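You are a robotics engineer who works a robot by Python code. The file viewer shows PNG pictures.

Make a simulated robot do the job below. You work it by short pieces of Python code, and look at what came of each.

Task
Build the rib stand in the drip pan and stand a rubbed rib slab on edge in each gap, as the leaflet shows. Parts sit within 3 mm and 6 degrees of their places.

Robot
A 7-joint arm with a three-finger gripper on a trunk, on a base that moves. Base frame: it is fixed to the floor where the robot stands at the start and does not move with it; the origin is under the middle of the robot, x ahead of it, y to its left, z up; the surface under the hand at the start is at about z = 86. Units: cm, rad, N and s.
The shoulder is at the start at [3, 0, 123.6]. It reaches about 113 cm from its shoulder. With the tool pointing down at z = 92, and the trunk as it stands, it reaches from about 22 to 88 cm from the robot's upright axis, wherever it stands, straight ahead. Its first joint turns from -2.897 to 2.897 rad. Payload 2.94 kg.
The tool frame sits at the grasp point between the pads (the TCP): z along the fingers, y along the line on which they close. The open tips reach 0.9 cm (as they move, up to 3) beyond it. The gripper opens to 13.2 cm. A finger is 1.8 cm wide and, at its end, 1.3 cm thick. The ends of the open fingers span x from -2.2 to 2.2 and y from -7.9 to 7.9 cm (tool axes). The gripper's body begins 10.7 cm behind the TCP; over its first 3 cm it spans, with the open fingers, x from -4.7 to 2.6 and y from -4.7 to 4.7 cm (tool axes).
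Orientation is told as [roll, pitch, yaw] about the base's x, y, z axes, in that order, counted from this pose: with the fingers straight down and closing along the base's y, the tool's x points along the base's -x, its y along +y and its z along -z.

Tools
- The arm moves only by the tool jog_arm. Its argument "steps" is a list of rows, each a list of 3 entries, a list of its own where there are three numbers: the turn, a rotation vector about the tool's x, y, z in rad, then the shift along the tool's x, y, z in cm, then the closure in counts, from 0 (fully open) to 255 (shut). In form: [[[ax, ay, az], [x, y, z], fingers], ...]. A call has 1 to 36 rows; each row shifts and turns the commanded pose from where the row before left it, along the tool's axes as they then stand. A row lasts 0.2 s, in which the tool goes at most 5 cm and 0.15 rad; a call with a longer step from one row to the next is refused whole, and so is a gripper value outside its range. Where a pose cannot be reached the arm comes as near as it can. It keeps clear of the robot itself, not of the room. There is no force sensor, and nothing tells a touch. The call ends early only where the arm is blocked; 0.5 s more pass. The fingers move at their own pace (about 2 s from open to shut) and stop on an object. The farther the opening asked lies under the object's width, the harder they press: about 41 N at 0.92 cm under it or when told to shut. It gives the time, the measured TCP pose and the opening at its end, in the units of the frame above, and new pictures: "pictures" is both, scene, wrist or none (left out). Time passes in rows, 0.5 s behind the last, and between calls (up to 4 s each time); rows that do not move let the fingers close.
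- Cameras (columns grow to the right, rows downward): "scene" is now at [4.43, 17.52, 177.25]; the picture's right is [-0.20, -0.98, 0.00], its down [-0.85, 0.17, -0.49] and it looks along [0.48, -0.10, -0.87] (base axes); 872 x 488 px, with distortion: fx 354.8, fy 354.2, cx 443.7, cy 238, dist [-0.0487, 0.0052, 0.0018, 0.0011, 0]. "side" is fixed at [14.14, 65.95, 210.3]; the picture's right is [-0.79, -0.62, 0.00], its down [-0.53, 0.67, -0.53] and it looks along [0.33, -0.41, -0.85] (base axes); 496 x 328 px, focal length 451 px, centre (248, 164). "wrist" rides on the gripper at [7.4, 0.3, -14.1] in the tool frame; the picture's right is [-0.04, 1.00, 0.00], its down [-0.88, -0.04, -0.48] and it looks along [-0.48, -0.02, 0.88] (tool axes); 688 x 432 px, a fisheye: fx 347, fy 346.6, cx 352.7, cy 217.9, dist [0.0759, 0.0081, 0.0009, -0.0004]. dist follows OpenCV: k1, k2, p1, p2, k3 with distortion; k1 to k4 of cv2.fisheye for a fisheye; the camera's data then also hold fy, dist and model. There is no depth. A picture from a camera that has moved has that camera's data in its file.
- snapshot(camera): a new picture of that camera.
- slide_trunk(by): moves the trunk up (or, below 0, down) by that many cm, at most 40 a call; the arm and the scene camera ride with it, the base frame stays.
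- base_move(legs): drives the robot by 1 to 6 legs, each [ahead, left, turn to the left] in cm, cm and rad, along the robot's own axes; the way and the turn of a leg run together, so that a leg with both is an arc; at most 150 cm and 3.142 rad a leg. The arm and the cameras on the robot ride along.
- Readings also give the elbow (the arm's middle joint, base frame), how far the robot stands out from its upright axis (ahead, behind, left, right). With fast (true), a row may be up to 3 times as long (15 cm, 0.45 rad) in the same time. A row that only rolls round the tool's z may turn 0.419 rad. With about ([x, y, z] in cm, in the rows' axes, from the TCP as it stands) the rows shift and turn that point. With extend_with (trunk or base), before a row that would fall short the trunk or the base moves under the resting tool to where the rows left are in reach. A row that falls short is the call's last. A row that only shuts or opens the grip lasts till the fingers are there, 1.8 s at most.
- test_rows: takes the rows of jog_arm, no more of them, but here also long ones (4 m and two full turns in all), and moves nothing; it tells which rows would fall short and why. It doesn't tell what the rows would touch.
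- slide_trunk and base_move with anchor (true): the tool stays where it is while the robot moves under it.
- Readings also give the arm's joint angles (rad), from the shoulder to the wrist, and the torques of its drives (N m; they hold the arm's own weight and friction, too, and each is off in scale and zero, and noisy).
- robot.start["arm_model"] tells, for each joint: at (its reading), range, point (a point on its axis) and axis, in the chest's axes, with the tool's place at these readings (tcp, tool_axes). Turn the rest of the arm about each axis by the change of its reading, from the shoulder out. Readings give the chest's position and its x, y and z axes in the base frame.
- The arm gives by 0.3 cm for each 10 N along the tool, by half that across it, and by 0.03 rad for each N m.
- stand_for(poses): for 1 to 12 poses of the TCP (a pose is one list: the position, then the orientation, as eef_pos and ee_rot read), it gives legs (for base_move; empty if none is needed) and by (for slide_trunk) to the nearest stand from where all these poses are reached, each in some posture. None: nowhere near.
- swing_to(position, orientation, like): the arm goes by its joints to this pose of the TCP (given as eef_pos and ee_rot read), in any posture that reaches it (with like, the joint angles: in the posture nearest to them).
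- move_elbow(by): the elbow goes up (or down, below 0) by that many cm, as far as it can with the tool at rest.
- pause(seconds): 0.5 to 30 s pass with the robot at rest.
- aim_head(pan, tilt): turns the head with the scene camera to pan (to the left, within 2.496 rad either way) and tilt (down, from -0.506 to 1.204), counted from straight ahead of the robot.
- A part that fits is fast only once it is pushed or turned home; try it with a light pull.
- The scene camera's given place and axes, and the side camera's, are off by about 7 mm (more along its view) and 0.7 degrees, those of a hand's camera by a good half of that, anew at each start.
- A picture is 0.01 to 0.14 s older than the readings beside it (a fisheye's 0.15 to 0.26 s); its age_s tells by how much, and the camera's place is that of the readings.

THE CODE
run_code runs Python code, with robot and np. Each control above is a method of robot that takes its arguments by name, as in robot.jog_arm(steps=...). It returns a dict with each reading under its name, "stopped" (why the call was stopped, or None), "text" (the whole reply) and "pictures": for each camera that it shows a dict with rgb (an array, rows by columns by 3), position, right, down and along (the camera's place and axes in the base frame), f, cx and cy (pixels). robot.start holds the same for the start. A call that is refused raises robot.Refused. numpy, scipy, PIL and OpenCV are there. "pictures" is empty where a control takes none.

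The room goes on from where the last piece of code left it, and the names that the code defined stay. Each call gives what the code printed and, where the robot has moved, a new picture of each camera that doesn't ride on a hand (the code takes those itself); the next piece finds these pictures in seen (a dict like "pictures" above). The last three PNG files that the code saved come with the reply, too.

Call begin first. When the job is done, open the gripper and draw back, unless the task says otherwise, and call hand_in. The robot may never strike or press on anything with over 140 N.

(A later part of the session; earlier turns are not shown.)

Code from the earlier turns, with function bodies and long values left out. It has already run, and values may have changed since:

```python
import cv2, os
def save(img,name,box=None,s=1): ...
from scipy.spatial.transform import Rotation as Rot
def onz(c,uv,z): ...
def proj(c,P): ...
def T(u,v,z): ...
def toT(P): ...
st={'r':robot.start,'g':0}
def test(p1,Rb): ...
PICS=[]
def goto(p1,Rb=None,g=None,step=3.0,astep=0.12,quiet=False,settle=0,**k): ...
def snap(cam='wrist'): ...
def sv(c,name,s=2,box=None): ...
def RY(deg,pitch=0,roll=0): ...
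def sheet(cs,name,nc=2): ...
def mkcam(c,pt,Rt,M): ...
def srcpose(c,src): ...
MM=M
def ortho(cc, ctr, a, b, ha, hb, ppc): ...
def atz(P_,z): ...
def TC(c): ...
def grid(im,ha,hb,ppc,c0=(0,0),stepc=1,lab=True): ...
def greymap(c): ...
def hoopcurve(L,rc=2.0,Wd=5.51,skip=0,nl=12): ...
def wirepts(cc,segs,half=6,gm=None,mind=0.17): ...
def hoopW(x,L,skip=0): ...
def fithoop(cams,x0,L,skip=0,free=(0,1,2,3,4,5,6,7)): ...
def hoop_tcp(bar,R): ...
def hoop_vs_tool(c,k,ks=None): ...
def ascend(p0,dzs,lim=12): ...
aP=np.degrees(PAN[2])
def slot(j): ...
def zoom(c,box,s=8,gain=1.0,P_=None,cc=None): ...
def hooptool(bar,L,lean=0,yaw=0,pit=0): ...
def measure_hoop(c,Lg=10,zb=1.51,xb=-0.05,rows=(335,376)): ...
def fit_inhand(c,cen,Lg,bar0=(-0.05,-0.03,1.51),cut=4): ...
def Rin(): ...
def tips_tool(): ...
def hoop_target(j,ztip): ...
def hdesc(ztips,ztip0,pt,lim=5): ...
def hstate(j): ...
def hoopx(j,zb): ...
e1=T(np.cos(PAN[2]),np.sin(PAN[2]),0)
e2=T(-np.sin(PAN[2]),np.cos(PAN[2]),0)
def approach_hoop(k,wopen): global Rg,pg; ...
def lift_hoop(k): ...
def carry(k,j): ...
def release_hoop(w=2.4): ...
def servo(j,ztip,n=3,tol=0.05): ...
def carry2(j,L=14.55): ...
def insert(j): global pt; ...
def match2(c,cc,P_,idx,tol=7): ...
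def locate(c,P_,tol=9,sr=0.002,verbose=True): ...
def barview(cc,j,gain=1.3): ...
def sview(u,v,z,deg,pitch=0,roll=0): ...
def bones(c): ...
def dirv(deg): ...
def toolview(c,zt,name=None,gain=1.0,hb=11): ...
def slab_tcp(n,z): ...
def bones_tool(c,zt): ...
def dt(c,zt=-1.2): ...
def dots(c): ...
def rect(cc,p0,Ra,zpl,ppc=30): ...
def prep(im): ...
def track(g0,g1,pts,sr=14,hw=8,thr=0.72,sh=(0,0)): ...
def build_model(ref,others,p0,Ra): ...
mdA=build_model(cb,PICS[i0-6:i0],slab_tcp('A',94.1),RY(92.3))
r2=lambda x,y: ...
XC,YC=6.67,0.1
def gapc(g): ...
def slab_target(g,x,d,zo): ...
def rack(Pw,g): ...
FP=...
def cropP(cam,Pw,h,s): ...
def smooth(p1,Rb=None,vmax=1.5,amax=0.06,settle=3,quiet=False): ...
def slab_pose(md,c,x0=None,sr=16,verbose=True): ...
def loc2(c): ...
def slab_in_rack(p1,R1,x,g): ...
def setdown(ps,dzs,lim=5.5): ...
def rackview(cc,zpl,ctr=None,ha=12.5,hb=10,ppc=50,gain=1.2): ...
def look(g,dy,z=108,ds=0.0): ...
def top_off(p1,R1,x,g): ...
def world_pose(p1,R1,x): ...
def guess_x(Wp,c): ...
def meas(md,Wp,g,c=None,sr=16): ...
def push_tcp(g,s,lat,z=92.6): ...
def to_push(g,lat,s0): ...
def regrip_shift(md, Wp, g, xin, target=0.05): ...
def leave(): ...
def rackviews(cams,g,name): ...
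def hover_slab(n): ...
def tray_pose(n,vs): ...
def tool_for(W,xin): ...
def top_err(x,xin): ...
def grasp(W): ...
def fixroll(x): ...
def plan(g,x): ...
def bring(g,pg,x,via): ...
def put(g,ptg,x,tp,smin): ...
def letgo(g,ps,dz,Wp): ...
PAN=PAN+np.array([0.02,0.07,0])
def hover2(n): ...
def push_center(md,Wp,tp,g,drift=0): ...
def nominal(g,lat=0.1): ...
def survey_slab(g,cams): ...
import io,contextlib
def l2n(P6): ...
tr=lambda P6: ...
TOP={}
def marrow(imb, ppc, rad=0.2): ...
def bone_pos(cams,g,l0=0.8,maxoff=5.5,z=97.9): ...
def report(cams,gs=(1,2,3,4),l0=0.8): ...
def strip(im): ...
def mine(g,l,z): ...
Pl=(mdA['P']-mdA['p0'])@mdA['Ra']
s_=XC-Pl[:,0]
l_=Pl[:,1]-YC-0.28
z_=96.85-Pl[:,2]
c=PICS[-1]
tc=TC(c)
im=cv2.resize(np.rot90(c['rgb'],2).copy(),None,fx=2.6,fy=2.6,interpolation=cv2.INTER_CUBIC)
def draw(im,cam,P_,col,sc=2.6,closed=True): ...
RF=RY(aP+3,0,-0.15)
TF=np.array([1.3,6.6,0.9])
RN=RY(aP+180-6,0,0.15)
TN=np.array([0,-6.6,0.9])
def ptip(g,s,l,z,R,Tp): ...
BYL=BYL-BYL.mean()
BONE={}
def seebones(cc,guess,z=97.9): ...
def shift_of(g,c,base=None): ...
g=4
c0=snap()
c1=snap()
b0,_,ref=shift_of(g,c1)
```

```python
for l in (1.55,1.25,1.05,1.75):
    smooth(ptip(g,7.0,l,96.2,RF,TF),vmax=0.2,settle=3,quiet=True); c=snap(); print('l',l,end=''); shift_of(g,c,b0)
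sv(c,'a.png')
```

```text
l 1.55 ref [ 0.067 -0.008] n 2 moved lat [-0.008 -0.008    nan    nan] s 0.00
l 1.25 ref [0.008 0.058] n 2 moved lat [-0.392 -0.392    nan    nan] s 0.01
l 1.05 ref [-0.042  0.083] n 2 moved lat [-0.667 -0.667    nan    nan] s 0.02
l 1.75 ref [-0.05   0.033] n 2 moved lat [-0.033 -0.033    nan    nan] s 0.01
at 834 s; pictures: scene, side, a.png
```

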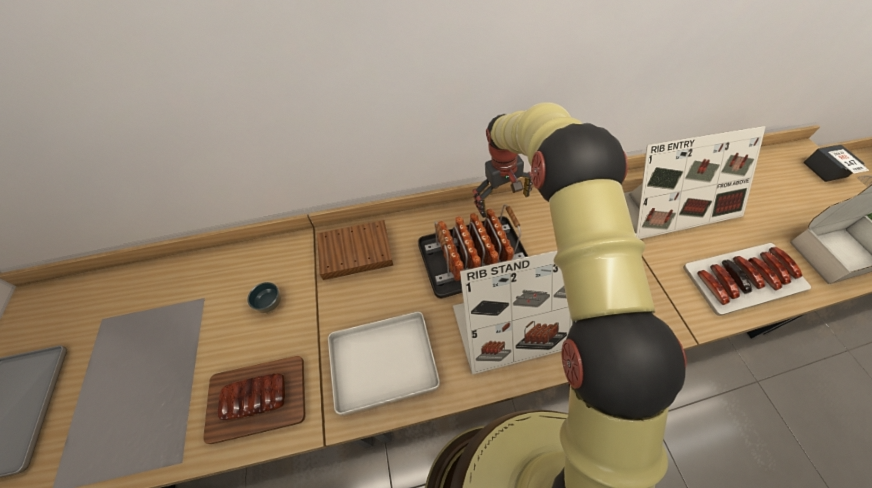

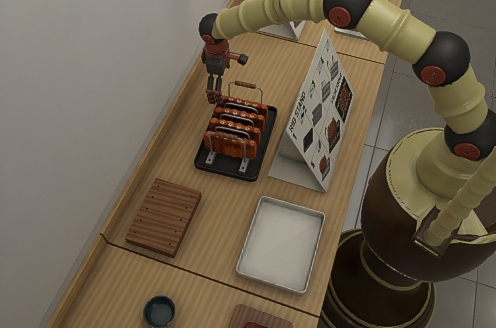

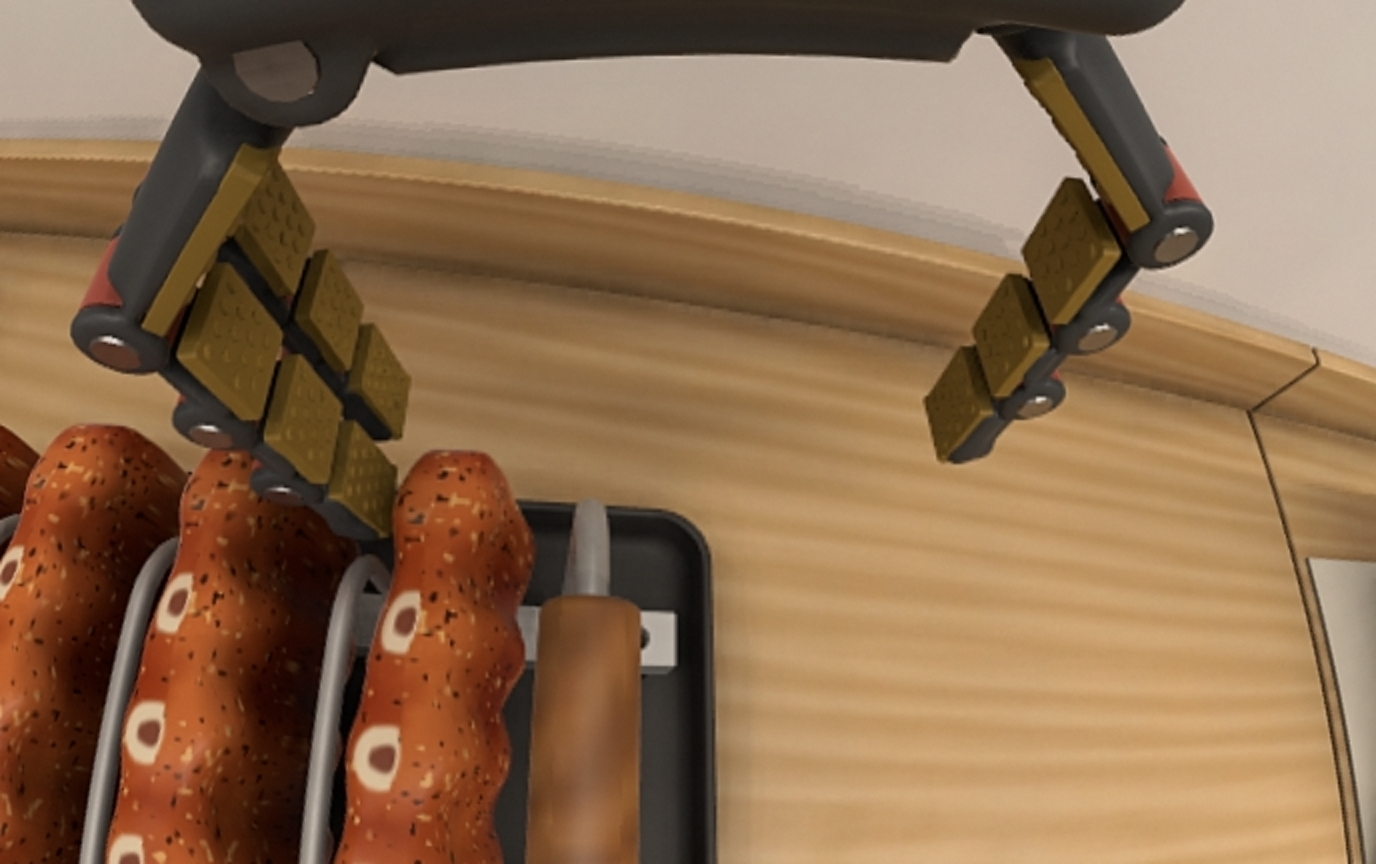

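```python
smooth(ptip(g,7.0,1.95,96.2,RF,TF),vmax=0.3,settle=0,quiet=True)
smooth(ptip(g,9.5,1.95,104,RF,TF),vmax=1.5,settle=0,quiet=True)
RF=RY(aP+3,0.4,0); TF=np.array([2.2,6.6,0.9])
p_=ptip(4,7.2,1.9,90.6,RF,TF); print(rack(p_+np.array([(0.4,6.6,.9),(2.2,6.6,.9),(-2.2,6.6,.9),(-2.2,7.9,.9),(2.35,8.45,-1.9),(0.9,-6.6,.9),(-0.9,-6.6,.9),(7.4,0,-14.1),(-4.7,0,-10.7),(0,0,-20),(0,0,-27)])@RF.T,4).round(2)); print(toT(p_))
print(test(ptip(4,10,1.9,90.6,RF,TF),RF))
print(PAN)
# rim of the pan: seen on planes of different height, from two camera places
ims=[]
for cc in (TOP[-9.5],TOP[-2.5]):
    ims.append(np.hstack([grid(ortho(cc,atz(slot(5)-3*e2,z),-e2,e1,3,3,50),3,3,50,(0,0),0.5,lab=False) for z in (87.2,87.6,88.0,88.4,88.8)]))
save(np.vstack(ims),'a.png')
cs_=snap('scene'); cd_=snap('side'); save(cd_,'b.png',(170,20,330,200),6)
```

```text
[[  8.86   1.99  89.9 ]
 [  7.2    1.9   90.6 ]
 [ 11.25   2.11  88.89]
 [ 11.18   3.41  88.89]
 [  8.05   3.8   93.24]
 [  9.09 -11.22  90.09]
 [ 10.74 -11.13  89.39]
 [  8.6   -4.64 106.44]
 [ 18.4   -4.12  98.6 ]
 [ 17.7   -4.16 108.99]
 [ 20.42  -4.02 115.44]]
[ 76.989 -34.18   90.572]
would fall short: row 1 (row 1: the arm is stretched; short by 1.2 cm and 0.035 rad; no clear posture reaches the last pose from here; it does with the base 10.0 cm ahead and 0.0 to the left; it does with the tool turned by [0.227, -0.471, 0.0] rad about the base axes; with extend_with the robot looks for a place from which the rows are in reach)
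[ 66.29  -22.94    0.067]
at 837 s; pictures: scene, side, a.png, b.png
```

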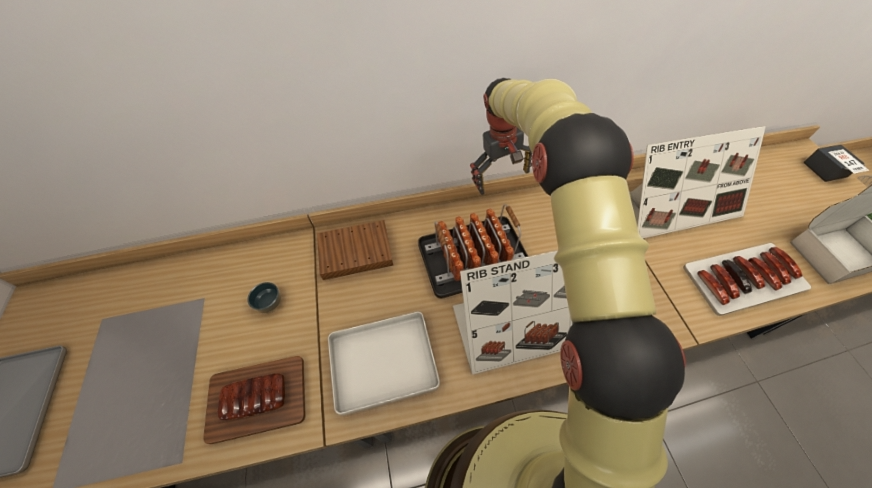

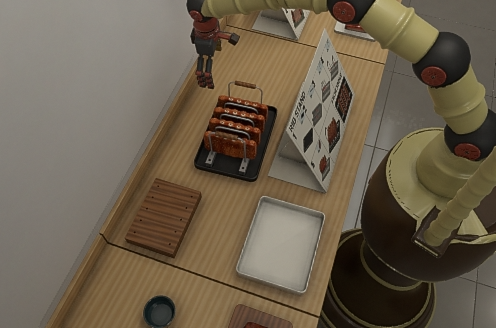

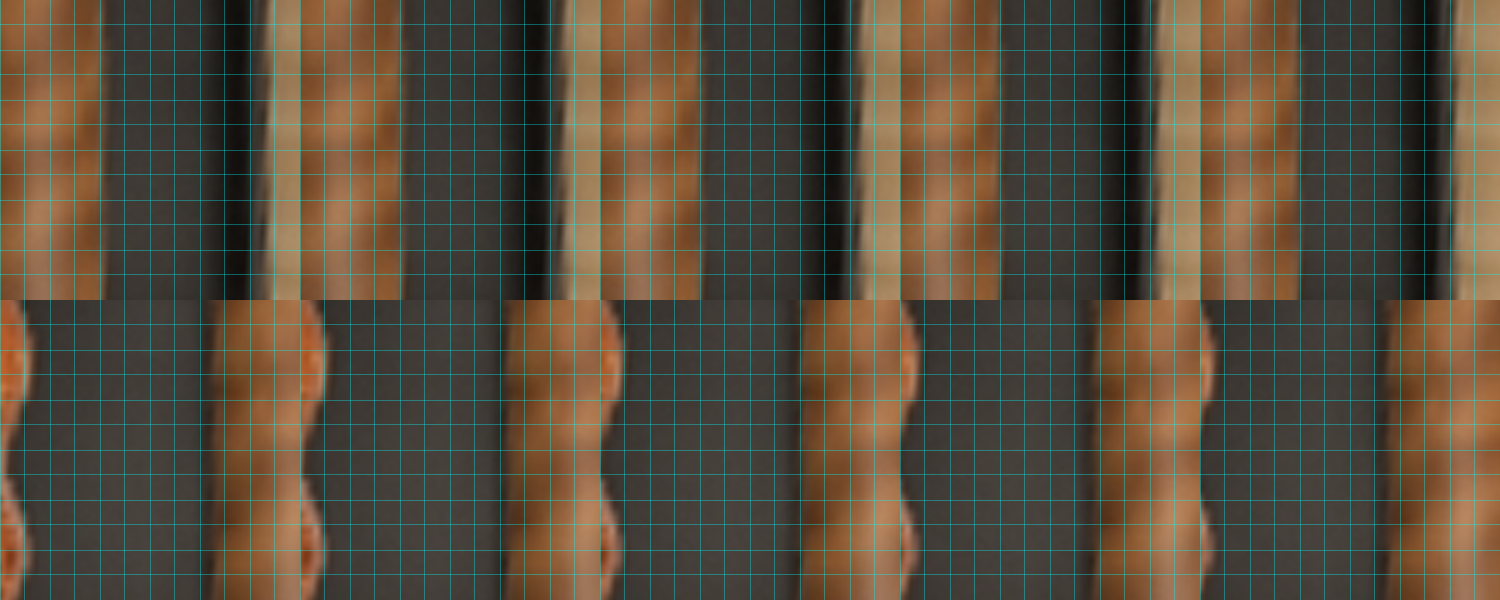

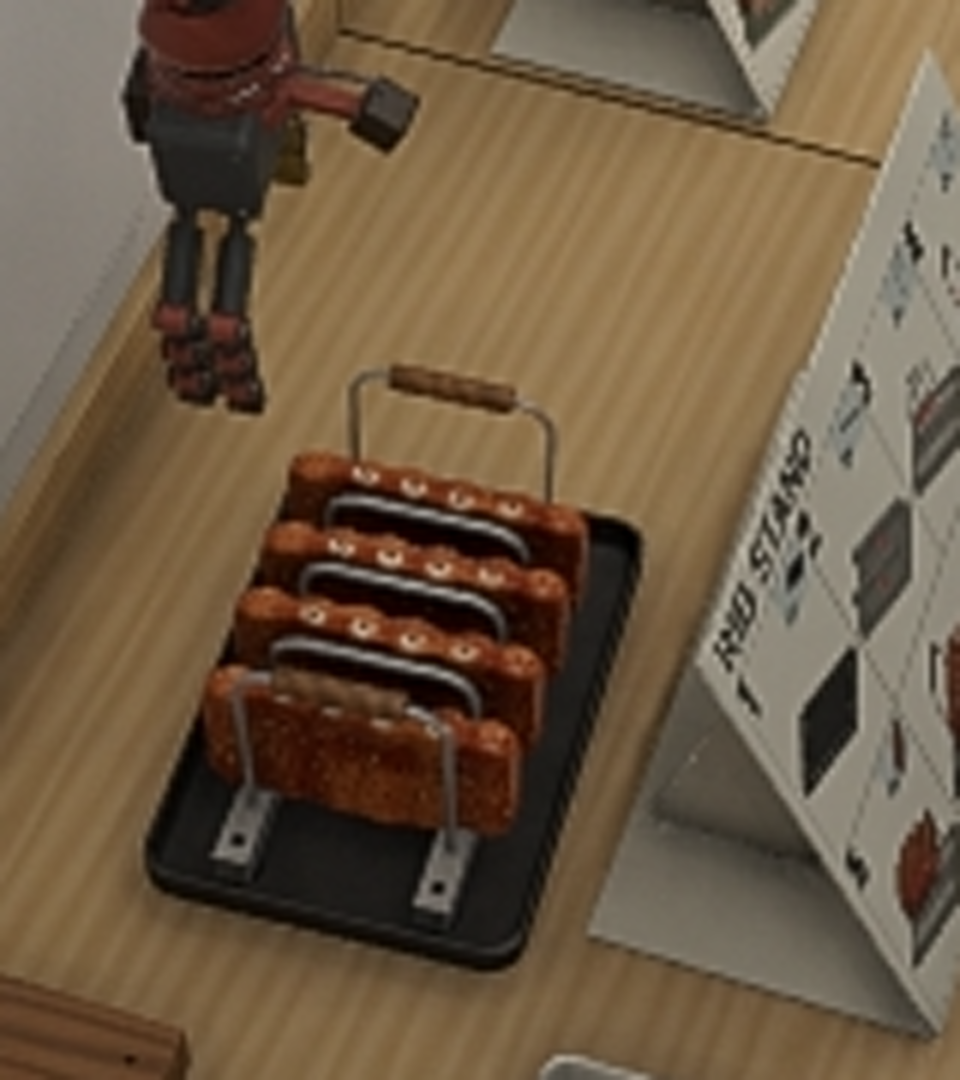

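```python
RF=RY(aP+2,0.25,0); TF=np.array([2.2,6.6,0.9])
g=4
print(test(ptip(4,9.3,2.0,90.3,RF,TF),RF))
smooth(ptip(g,9.0,2.0,100,RF,TF),RF,vmax=1.5,settle=2)
smooth(ptip(g,9.0,2.0,93,RF,TF),vmax=1.0,settle=2,quiet=True); c0=snap()
smooth(ptip(g,9.0,2.0,90.3,RF,TF),vmax=0.6,settle=3); c1=snap(); shift_of(g,c1)
sheet([c0,c1],'b.png'); sv(c1,'a.png')
```

```text
every row is in reach
T [ 78.471 -33.862 100.24 ] err [-0.175  0.153 -0.088] rerr [0.001 0.    0.001] w 13.2 tq [1.41, -52.96, -17.64, -11.34, 0.16, 0.36, -0.3]
T [ 78.616 -33.839  90.65 ] err [-0.03   0.177  0.022] rerr [ 0.001 -0.002  0.002] w 13.2 tq [1.23, -54.61, -17.22, -10.62, 0.23, 0.16, -0.31]
code113:19: RuntimeWarning: All-NaN slice encountered
  d={k:o[k]-base[k] for k in o}; oth=np.vstack([d[k] for k in d if abs(k-g)==1]); ref=np.nanmedian(oth,0)
code113:20: RuntimeWarning: All-NaN slice encountered
  print(' ref',ref,'n',np.sum(~np.isnan(oth[:,0])),'moved lat',d[g][:,1]-ref[1],'s %.2f'%np.nanmedian(d[g][:,0]-ref[0]))
 ref [nan nan] n 0 moved lat [nan nan nan nan] s nan
at 844 s; pictures: scene, side, b.png, a.png
```

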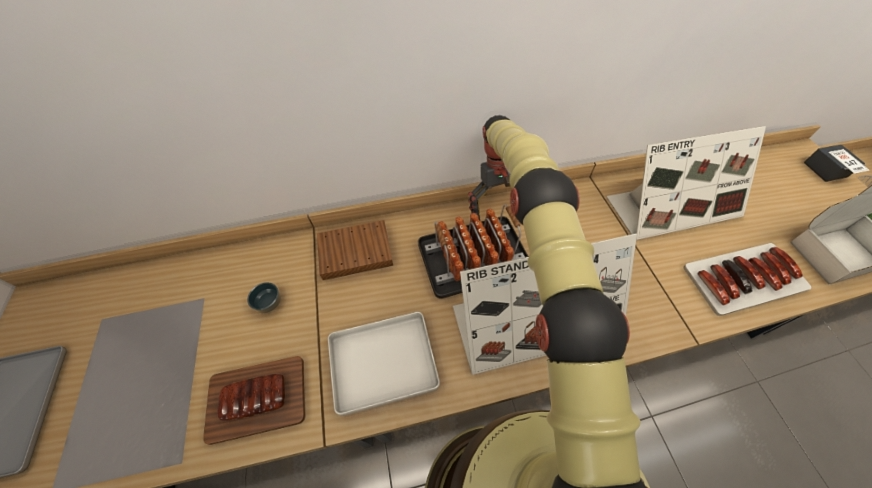

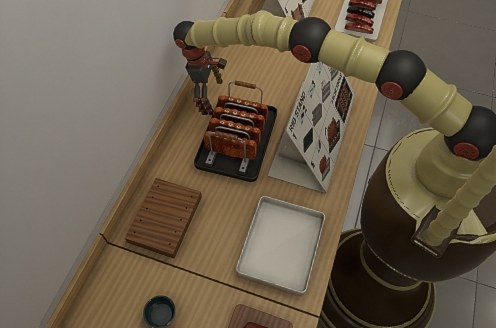

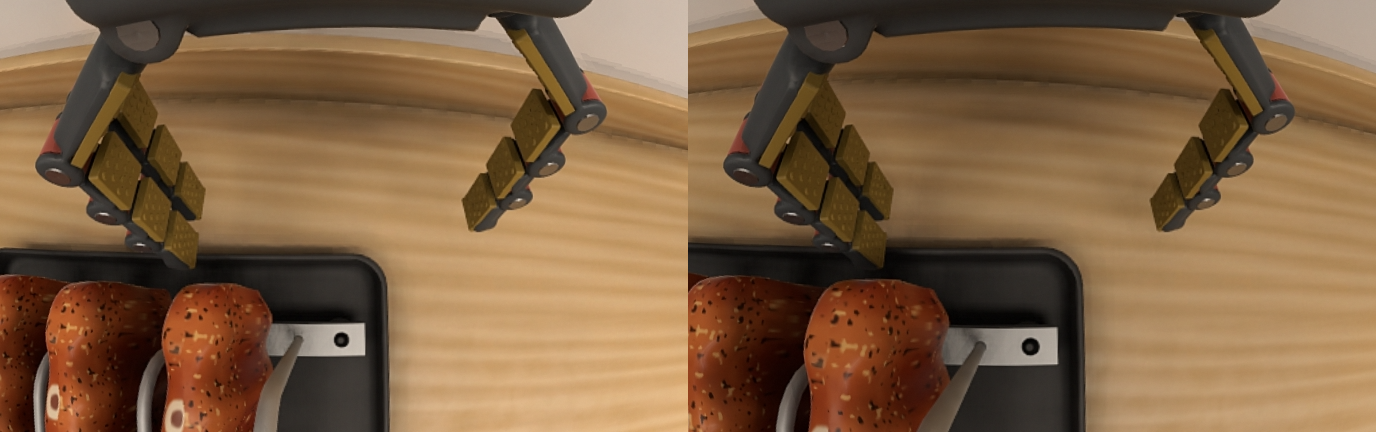

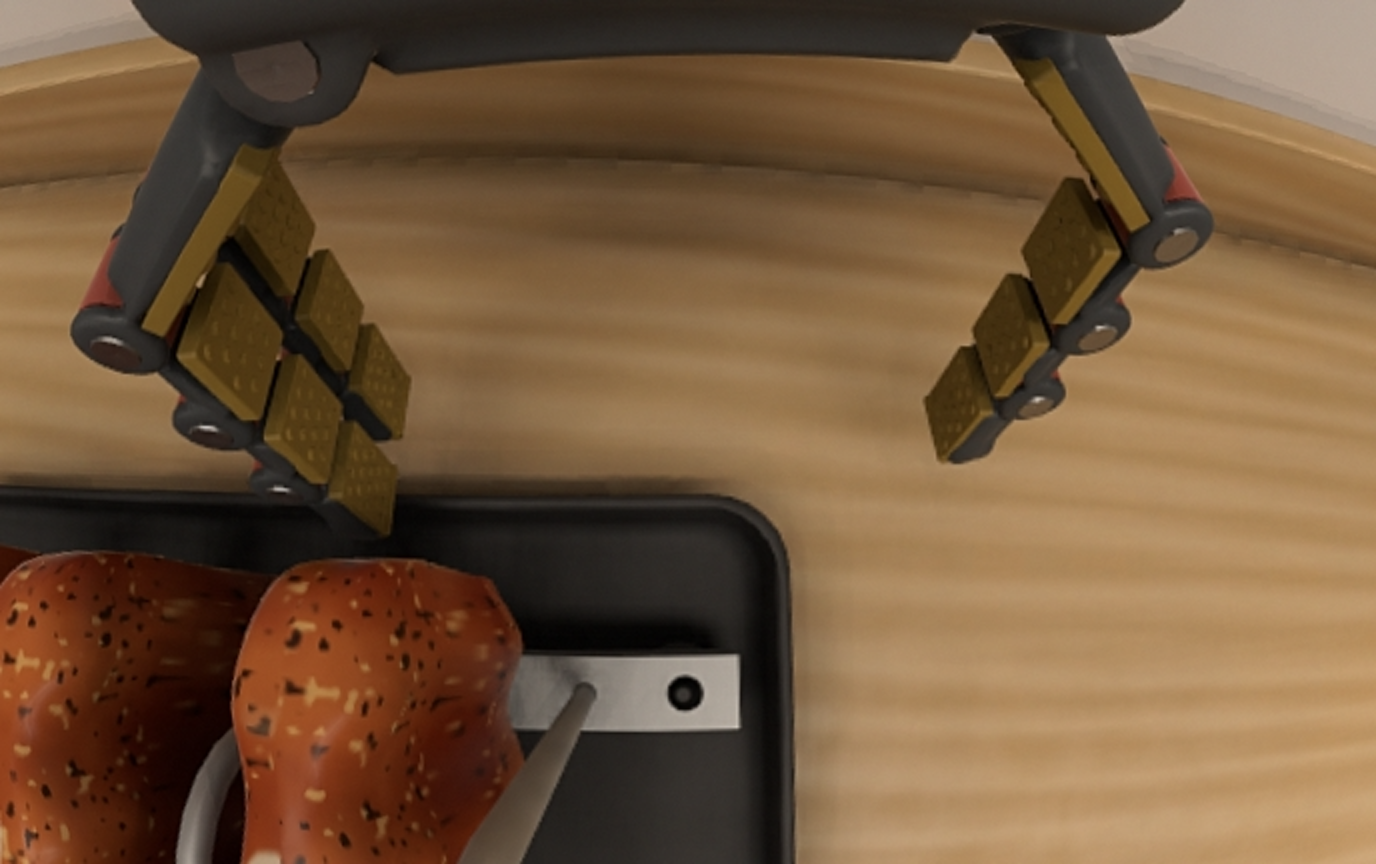

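```python
r=st['r']; print([k for k in r.keys()]); 
def fk(r):
    am=robot.start['arm_model']; q=np.array(r['joint angles'])-np.array(am['at']); P_=np.array(am['point']+[am['tcp']],float); A_=np.array(am['axis'],float)
    for i in range(7):
        R_=Rot.from_rotvec(A_[i]*q[i]).as_matrix(); P_[i+1:]=(P_[i+1:]-P_[i])@R_.T+P_[i]; A_[i+1:]=A_[i+1:]@R_.T
    ks=[k for k in r if 'chest' in k]
    ax=np.array([r[k] for k in ks if k!='chest position'],float).reshape(3,3)
    return np.array(r['chest position'])+P_@ax
print(toT(fk(r)).round(1)); print([(k,r[k]) for k in r if 'elbow' in k])
cd_=snap('side'); save(cd_,'b.png',(160,0,460,200),4)
```

```text
['stopped', 'text', 't', 'eef_pos', 'ee_rot', 'grip_width', 'joint angles', 'joint torques', 'elbow', "joints allow a turn about the tool's z of", 'trunk travel left (down, up)', 'robot x, y, heading', 'stands out', 'chest position', 'chest axes', 'head pan, tilt', 'pictures']
[[  4.5 -18.5 106. ]
 [  4.6 -18.5 123.8]
 [ 24.8 -22.1 132.4]
 [ 47.2 -26.2 132.6]
 [ 60.6 -28.6 130.1]
 [ 85.1 -33.  117. ]
 [ 83.4 -33.2 110.2]
 [ 78.6 -33.7  91. ]]
[('elbow', [52.55, -9.73, 132.78])]
at 844 s; pictures: b.png
```

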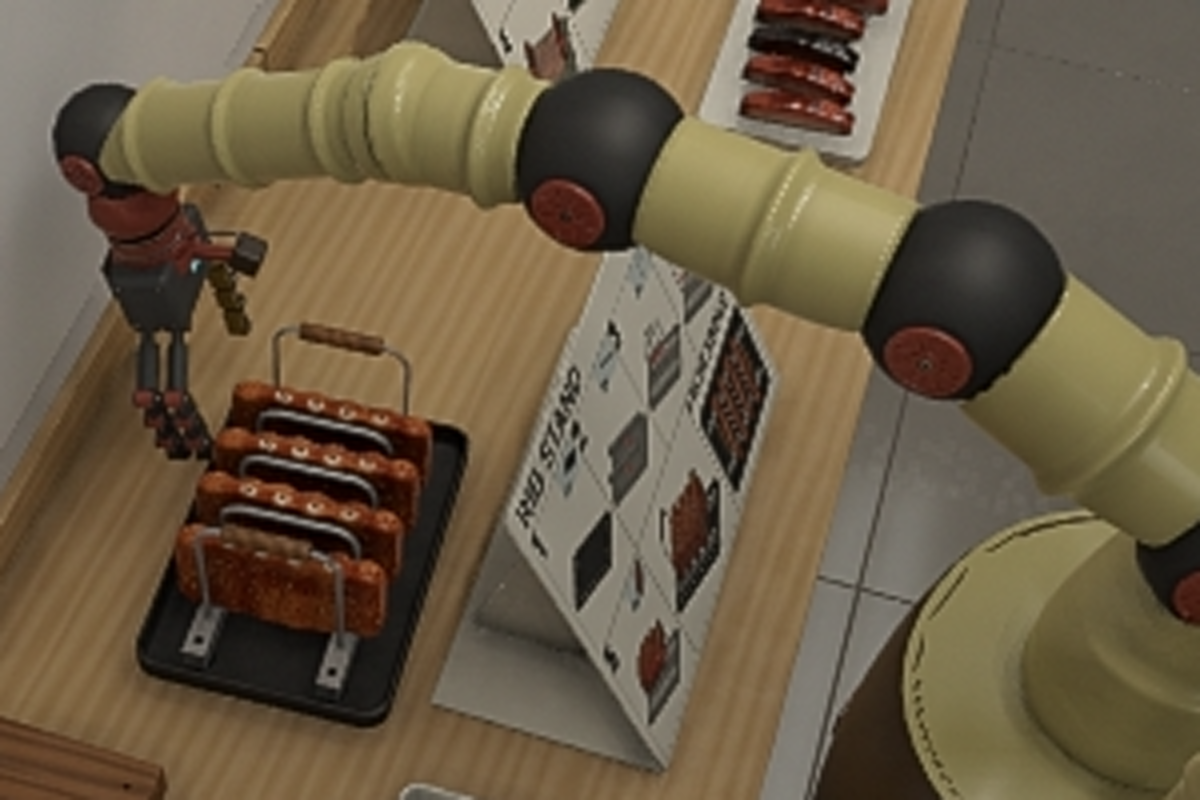

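```python
cc=mkcam(c1,*srcpose(c1,'avg'),MM); print('upstand foot',toT(onz(cc,np.array([[687-350,431-80]]),86)))
def patch(cc,g,s,m=0.0,l=0.3,z=97.65):
    im=ortho(cc,atz(gapc(g)+s*e1+l*e2,z),-e2,e1,0.65+m,0.9+min(m,0.45),60).astype(np.float32)[...,1]
    return cv2.GaussianBlur(im,(0,0),1.5)-cv2.GaussianBlur(im,(0,0),10)
def moved(ca,cb,gs,s=6.2):
    A_=mkcam(ca,*srcpose(ca,'avg'),MM); B_=mkcam(cb,*srcpose(cb,'avg'),MM); out=[]
    for k in gs:
        sc_=cv2.matchTemplate(patch(B_,k,s,0.9),patch(A_,k,s),cv2.TM_CCOEFF_NORMED); j=np.unravel_index(sc_.argmax(),sc_.shape)
        out.append((-(j[1]-(sc_.shape[1]-1)/2)/60,-(j[0]-(sc_.shape[0]-1)/2)/60,sc_.max()))
    return np.array(out)
def tipto(g,s,l,z=90.3,R=None,Tp=None,v=0.25,settle=3):
    R=RF if R is None else R; Tp=TF if Tp is None else Tp
    r=smooth(ptip(g,s,l,z,R,Tp),R,vmax=v,settle=settle,quiet=True); return snap()
cA=tipto(4,8.0,1.95,v=0.4); print(moved(c1,cA,(3,4)).ravel())
cB=tipto(4,7.1,1.9,v=0.4); print(moved(cA,cB,(3,4)).ravel())
for l in (1.6,1.35,1.15):
    c=tipto(4,7.1,l); m=moved(cB,c,(3,4)); print(l,m.ravel(),'rel %.2f'%(m[1,0]-m[0,0]))
    if m[1,0]-m[0,0]<-0.3: break
c=tipto(4,7.1,1.9); m=moved(cB,c,(3,4)); print('back',m.ravel(),'rel %.2f'%(m[1,0]-m[0,0]))
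sheet([cB,c],'a.png')
```

```text
upstand foot [[ 89.398 -34.536  86.   ]]
[-0.083  0.083  0.934 -0.067  0.1    0.949]
[ 0.167 -0.083  0.903  0.15  -0.067  0.961]
1.6 [-0.15   0.033  0.938 -0.15   0.033  0.974] rel 0.00
1.35 [-0.1    0.017  0.744 -0.083  0.017  0.973] rel 0.02
1.15 [-0.133  0.083  0.392 -0.283  0.05   0.966] rel -0.15
back [-0.117  0.033  0.953 -0.283 -0.     0.968] rel -0.17
at 853 s; pictures: scene, side, a.png
```

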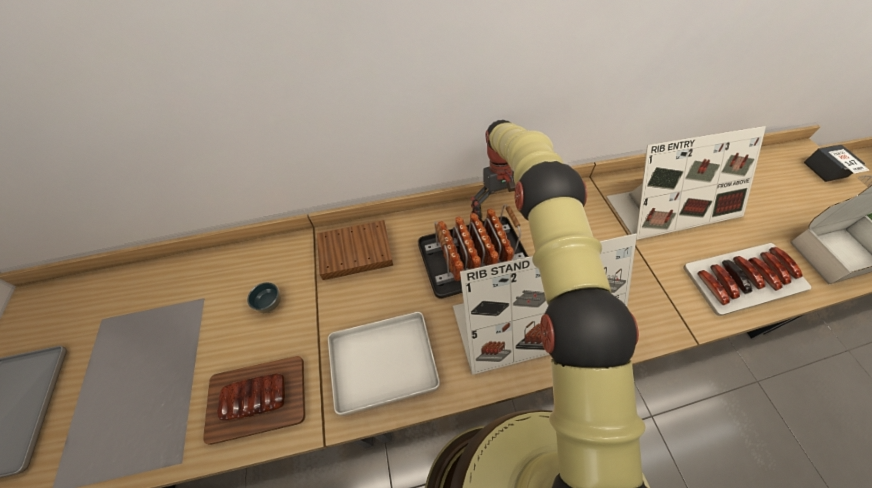

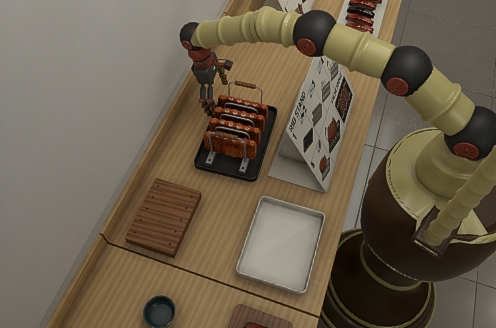

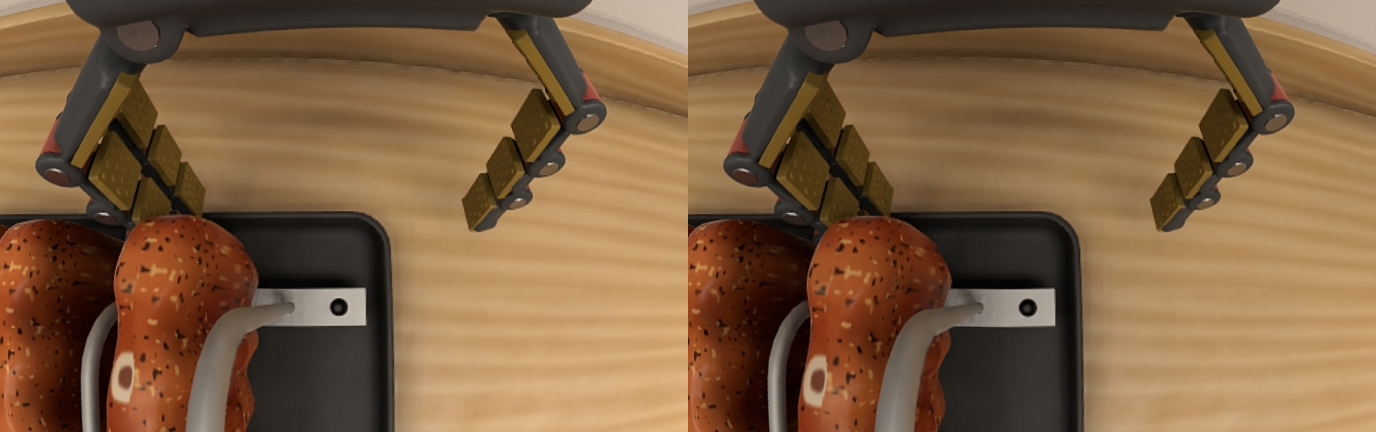

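```python
c=tipto(4,7.1,1.3,settle=0); c=tipto(4,7.1,0.87,v=0.15)
c=tipto(4,7.1,1.9,v=0.4); m=moved(cB,c,(3,4)); print('back',m.ravel(),'rel %.2f'%(m[1,0]-m[0,0]))
def out_far(g,l):
    smooth(ptip(g,8.7,l,90.6,RF,TF),vmax=0.6,settle=0,quiet=True)
    smooth(ptip(g,8.7,l,104.5,RF,TF),vmax=2,settle=0,quiet=True)
def remeasure(lats=(-1.5,1.5)):
    import warnings
    with warnings.catch_warnings(), contextlib.redirect_stdout(io.StringIO()):
        warnings.simplefilter('ignore')
        cams=[look(2,l-2.456) for l in lats]
        os_=[seebones(cc,BONE) for cc in cams]
        for g in BONE:
            m=np.nanmean([o[g] for o in os_],0); BONE[g]=np.where(np.isnan(m),BONE[g],m)
    for g in BONE:
        k,b=np.polyfit(BONE[g][:,0],BONE[g][:,1]-BYL-0.49,1); print('gap',g,'lat',BONE[g][:,1],'off: centre %.2f far %.2f near %.2f yaw %.1f along %.2f'%(b,b+5.5*k,b-5.5*k,np.degrees(k),BONE[g][:,0].mean()+0.35))
    return cams
out_far(4,1.8)
cams=remeasure((-2.5,0,2.5))
```

```text
back [ 0.033  0.033  0.957 -0.383 -0.033  0.943] rel -0.42
gap 1 lat [0.962 1.05  1.116 0.906] off: centre 0.53 far 0.66 near 0.39 yaw 1.4 along -0.03
gap 2 lat [0.659 0.817 0.936 0.817] off: centre 0.32 far 0.31 near 0.32 yaw -0.1 along 0.01
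gap 3 lat [0.906 0.922 0.941 0.698] off: centre 0.39 far 0.63 near 0.16 yaw 2.5 along -0.05
gap 4 lat [0.487 0.686 0.924 0.92 ] off: centre 0.25 far 0.06 near 0.45 yaw -2.1 along 0.07
at 866 s; pictures: scene, side
```

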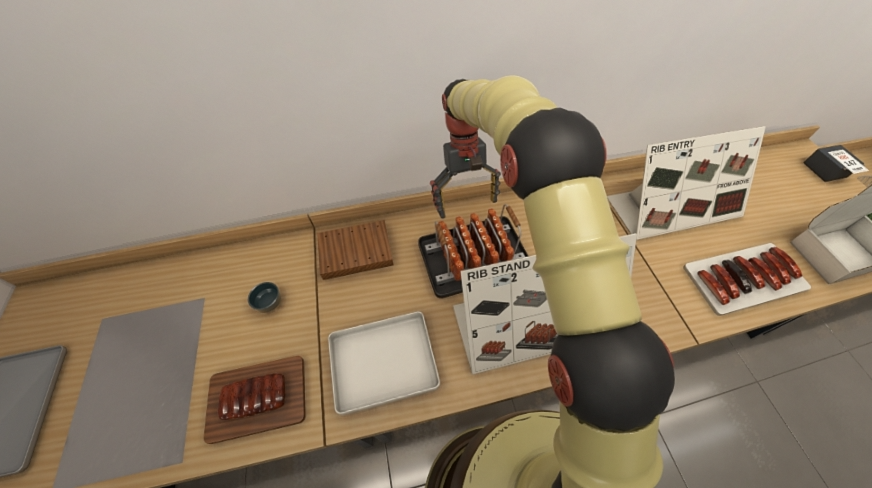

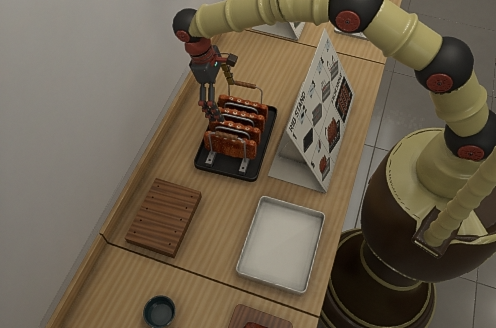

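```python
def in_far(g,l):
    goto(ptip(g,8.7,l,104.5,RF,TF),RF,settle=0,quiet=True)
    smooth(ptip(g,8.7,l,90.3,RF,TF),vmax=1.5,settle=3); return snap()
def rel(ca,cb,g,k):
    m=moved(ca,cb,(k,g)); print('  nb',m[0],'slab',m[1],'rel %.2f'%(m[1,0]-m[0,0])); return m[1,0]-m[0,0]
g=3
c0=in_far(3,1.65)
cA=tipto(3,7.35,1.65,v=0.3); rel(c0,cA,3,4); rel(c0,cA,2,4)
c=tipto(3,7.35,1.15,v=0.15); rel(c0,c,3,4)
c=tipto(3,7.35,1.4,v=0.3,settle=0); c=tipto(3,7.0,1.4,v=0.2); rel(c0,c,3,4)
c=tipto(3,7.0,1.0,v=0.15); c=tipto(3,7.0,1.4,v=0.3); d3=rel(c0,c,3,4); rel(c0,c,2,4)
sheet([c0,c],'a.png')
```

```text
T [ 78.203 -29.233  90.71 ] err [0.164 0.251 0.082] rerr [0.003 0.    0.003] w 13.2 tq [1.13, -53.47, -17.49, -9.86, 0.21, 0.17, -0.28]
  nb [-0.    -0.033  0.937] slab [-0.017 -0.033  0.919] rel -0.02
  nb [-0.    -0.033  0.937] slab [ 0.1   -0.45   0.434] rel 0.10
  nb [-0.     0.033  0.918] slab [-0.383  0.017  0.88 ] rel -0.38
  nb [-0.033 -0.05   0.924] slab [-0.417 -0.083  0.86 ] rel -0.38
  nb [0.017 0.033 0.924] slab [-0.467 -0.     0.845] rel -0.48
  nb [0.017 0.033 0.924] slab [-0.     0.05   0.699] rel -0.02
at 881 s; pictures: scene, side, a.png
```

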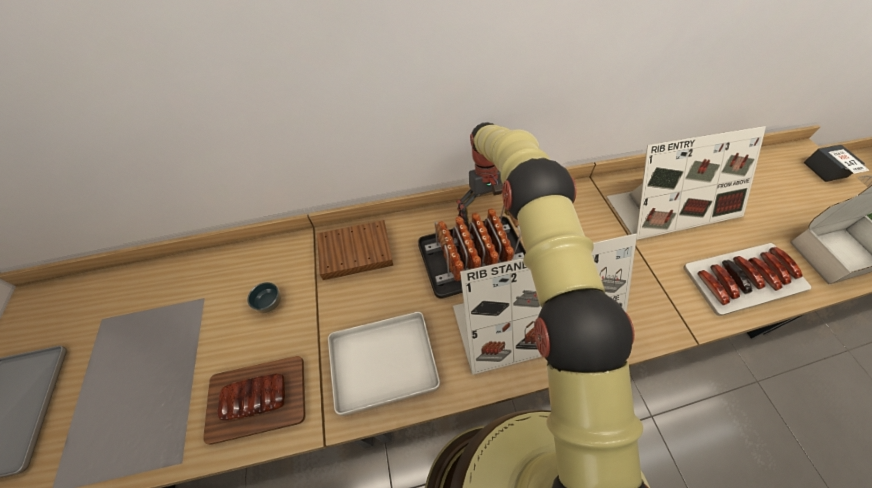

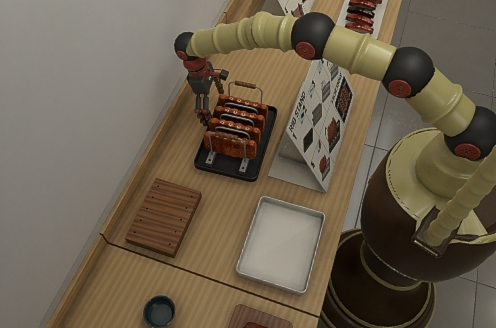

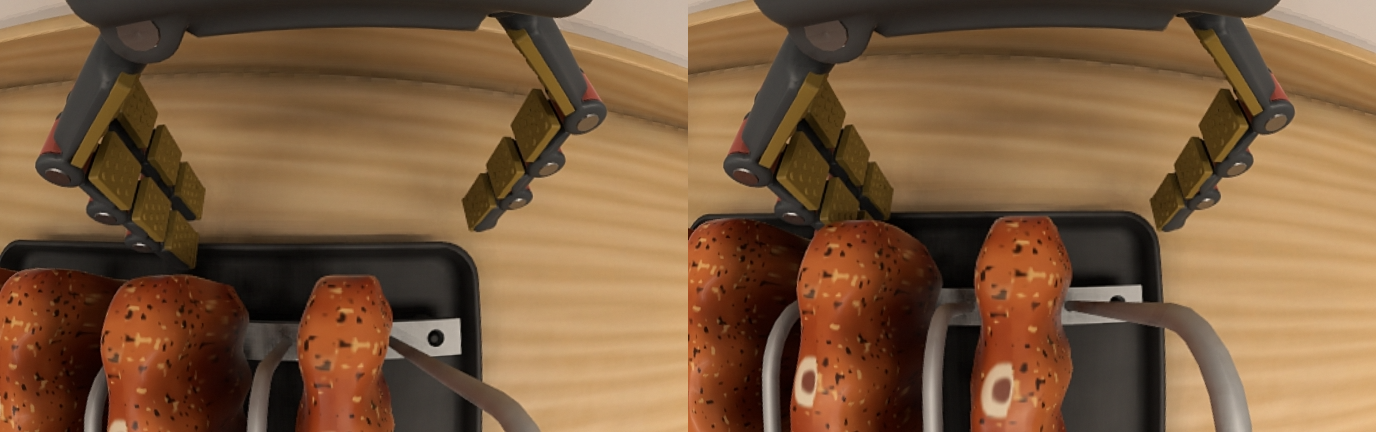

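```python
c=tipto(3,7.0,0.84,v=0.15); c=tipto(3,7.0,1.3,v=0.3); d3=rel(c0,c,3,4)
smooth(ptip(3,8.7,1.3,90.3,RF,TF),vmax=0.6,settle=0,quiet=True)
def nudge_far(g,want,lent,l1,k):
    smooth(ptip(g,8.7,lent,90.3,RF,TF),vmax=1.0,settle=3); c0=snap()
    c=tipto(g,7.05,lent,v=0.3); rel(c0,c,g,k); l=l1
    for it in range(3):
        tipto(g,7.05,l,v=0.15); c=tipto(g,7.05,l+0.35,v=0.3); d=rel(c0,c,g,k)
        if d<want+0.05: break
        l-=min(0.3,(d-want)*1.0)
    smooth(ptip(g,8.7,l+0.35,90.3,RF,TF),vmax=0.6,settle=0,quiet=True); return c0,c
a_=nudge_far(2,-0.29,1.5,1.0,3)
b_=nudge_far(1,-0.65,1.9,1.05,2)
sheet(list(a_+b_),'a.png')
smooth(ptip(1,8.7,1.3,104.5,RF,TF),vmax=2,settle=0,quiet=True)
cams=remeasure((2.5,0,-2.5))
```

```text
nb [ 0.017 -0.05   0.924] slab [-0.6   -0.1    0.816] rel -0.62
T [ 77.989 -24.358  90.72 ] err [0.27  0.375 0.092] rerr [0.001 0.    0.004] w 13.2 tq [1.68, -52.94, -16.8, -10.13, 0.31, 0.28, -0.26]
  nb [-0.083  0.083  0.905] slab [-0.133  0.083  0.922] rel -0.05
  nb [-0.067  0.083  0.884] slab [-0.267  0.083  0.908] rel -0.20
  nb [0.017 0.1   0.901] slab [-0.267  0.083  0.912] rel -0.28
T [ 77.502 -19.23   90.65 ] err [0.14  0.202 0.022] rerr [ 0.001 -0.001  0.003] w 13.2 tq [0.94, -51.83, -17.12, -10.64, 0.32, 0.2, -0.35]
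  nb [-0.    -0.017  0.918] slab [-0.033 -0.017  0.898] rel -0.03
  nb [-0.067 -0.     0.914] slab [-0.583 -0.083  0.856] rel -0.52
  nb [0.033 0.017 0.91 ] slab [-0.583 -0.067  0.835] rel -0.62
gap 1 lat [0.537 0.753 0.947 0.864] off: centre 0.28 far 0.15 near 0.40 yaw -1.3 along -0.07
gap 2 lat [0.495 0.692 0.883 0.803] off: centre 0.22 far 0.11 near 0.33 yaw -1.2 along -0.01
gap 3 lat [0.453 0.597 0.766 0.667] off: centre 0.13 far 0.08 near 0.18 yaw -0.5 along -0.06
gap 4 lat [0.506 0.706 0.949 0.923] off: centre 0.27 far 0.08 near 0.46 yaw -2.0 along 0.07
at 920 s; pictures: scene, side, a.png
```

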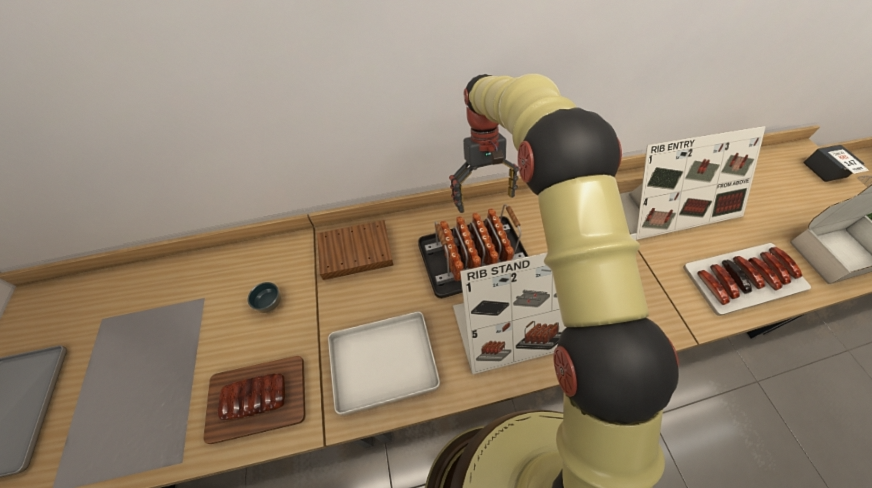

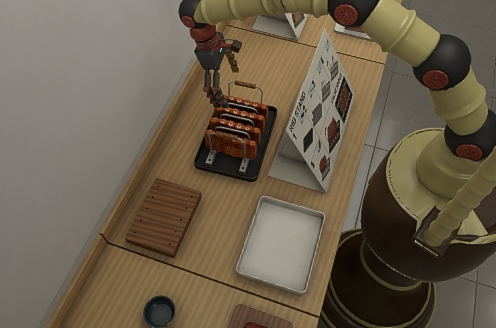

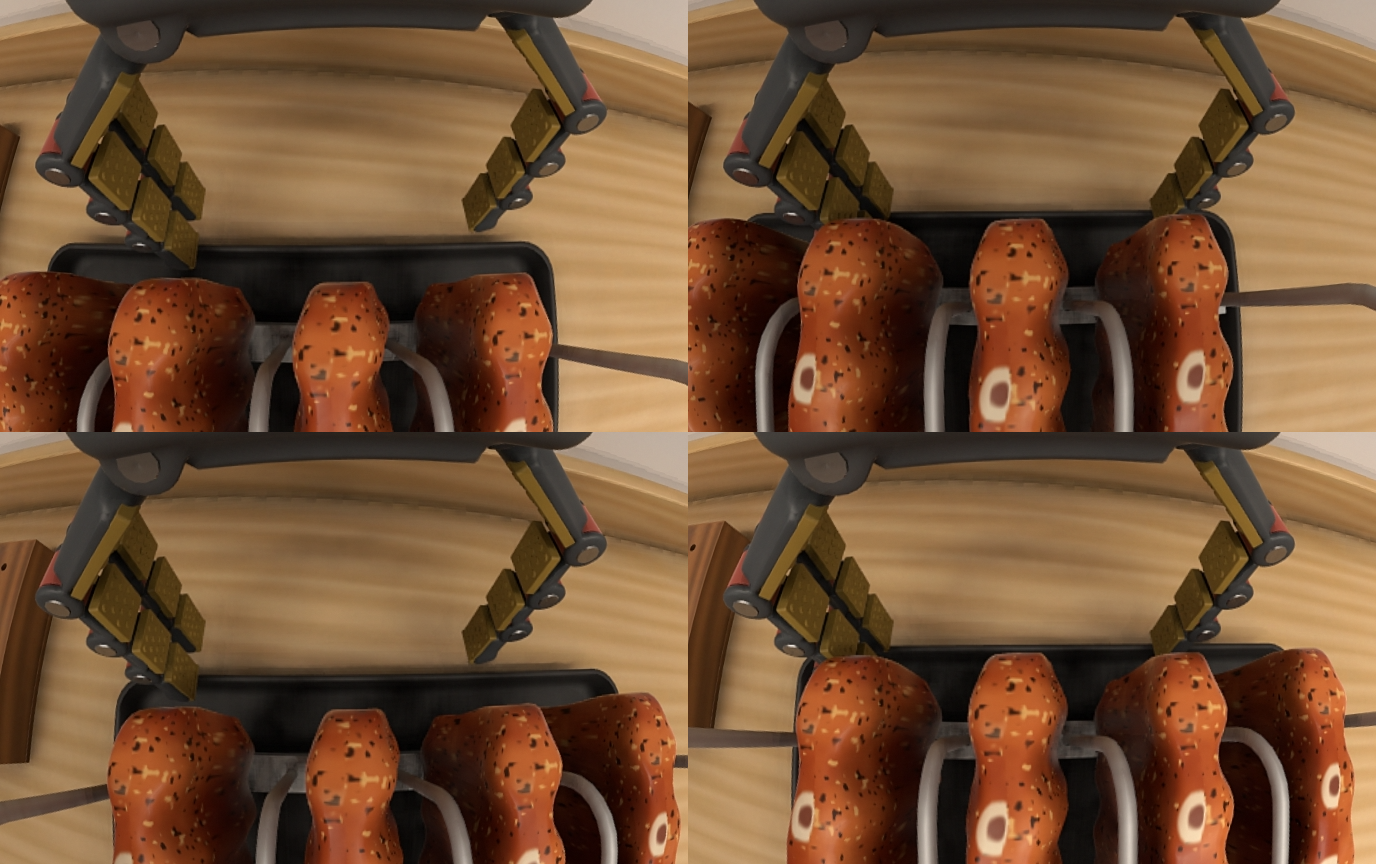

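```python
goto(T(68,-30,112),RY(aP),quiet=True)
print(st['r']['joint angles'],st['r']["joints allow a turn about the tool's z of"])
goto(None,RY(aP-90),astep=0.14,quiet=True)
goto(None,RY(aP-170),astep=0.14,settle=2)
print(st['r']['joint angles'],st['r']["joints allow a turn about the tool's z of"])
RN=RY(aP-184,0.06,0); TN=np.array([0.9,-6.6,0.9])
def pts_near(g,s,l,z,R): 
    p_=ptip(g,s,l,z,R,TN); Q=p_+np.array([(0.9,-6.6,.9),(-0.9,-6.6,.9),(1.05,-8.45,-1.9),(1.05,-8.45,-4.7),(2.2,6.6,.9),(-2.2,7.9,.9),(2.6,0,-10.7),(-4.7,4.7,-10.7),(-4.7,-4.7,-10.7),(7.4,0,-14.1),(-4.5,0,-21)])@R.T
    print(np.c_[rack(Q,g),toT(Q)[:,:2]].round(2))
pts_near(4,-7.2,1.9,90.3,RN)
print(test(ptip(4,-7.2,1.9,104,RN,TN),RN)); print(test(ptip(4,-7.2,1.9,90.3,RN,TN),RN))
cT=snap(); sv(cT,'a.png')
```

```text
[-0.155, 0.382, 0.407, 1.335, 0.003, 1.009, -0.244] [3.142, -2.618]
T [ 68.024 -29.768 111.95 ] err [ 0.024  0.232 -0.05 ] rerr [-0.003 -0.003 -0.004] w 13.2 tq [0.76, -38.67, -15.77, -11.02, 0.13, -0.31, -0.3] chest 123.7
[-0.161, 0.377, 0.41, 1.337, -0.002, 1.009, 2.731] [0.175, -5.585]
[[ -7.2    1.9   90.3   59.47 -28.88]
 [ -8.99   2.03  90.19  57.68 -28.88]
 [ -7.09   3.75  93.1   59.46 -27.03]
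 [ -7.26   3.76  95.9   59.29 -27.03]
 [ -6.83 -11.36  90.38  60.74 -42.08]
 [-11.3  -12.35  90.11  56.34 -43.37]
 [ -6.66  -4.75 101.98  60.46 -35.48]
 [-14.26  -8.93 101.54  53.16 -40.16]
 [-13.6    0.44 101.54  53.18 -30.76]
 [ -2.09  -5.07 105.66  65.05 -35.49]
 [-14.35  -4.22 111.84  52.75 -35.46]]
every row is in reach
every row is in reach
at 926 s; pictures: scene, side, a.png
```

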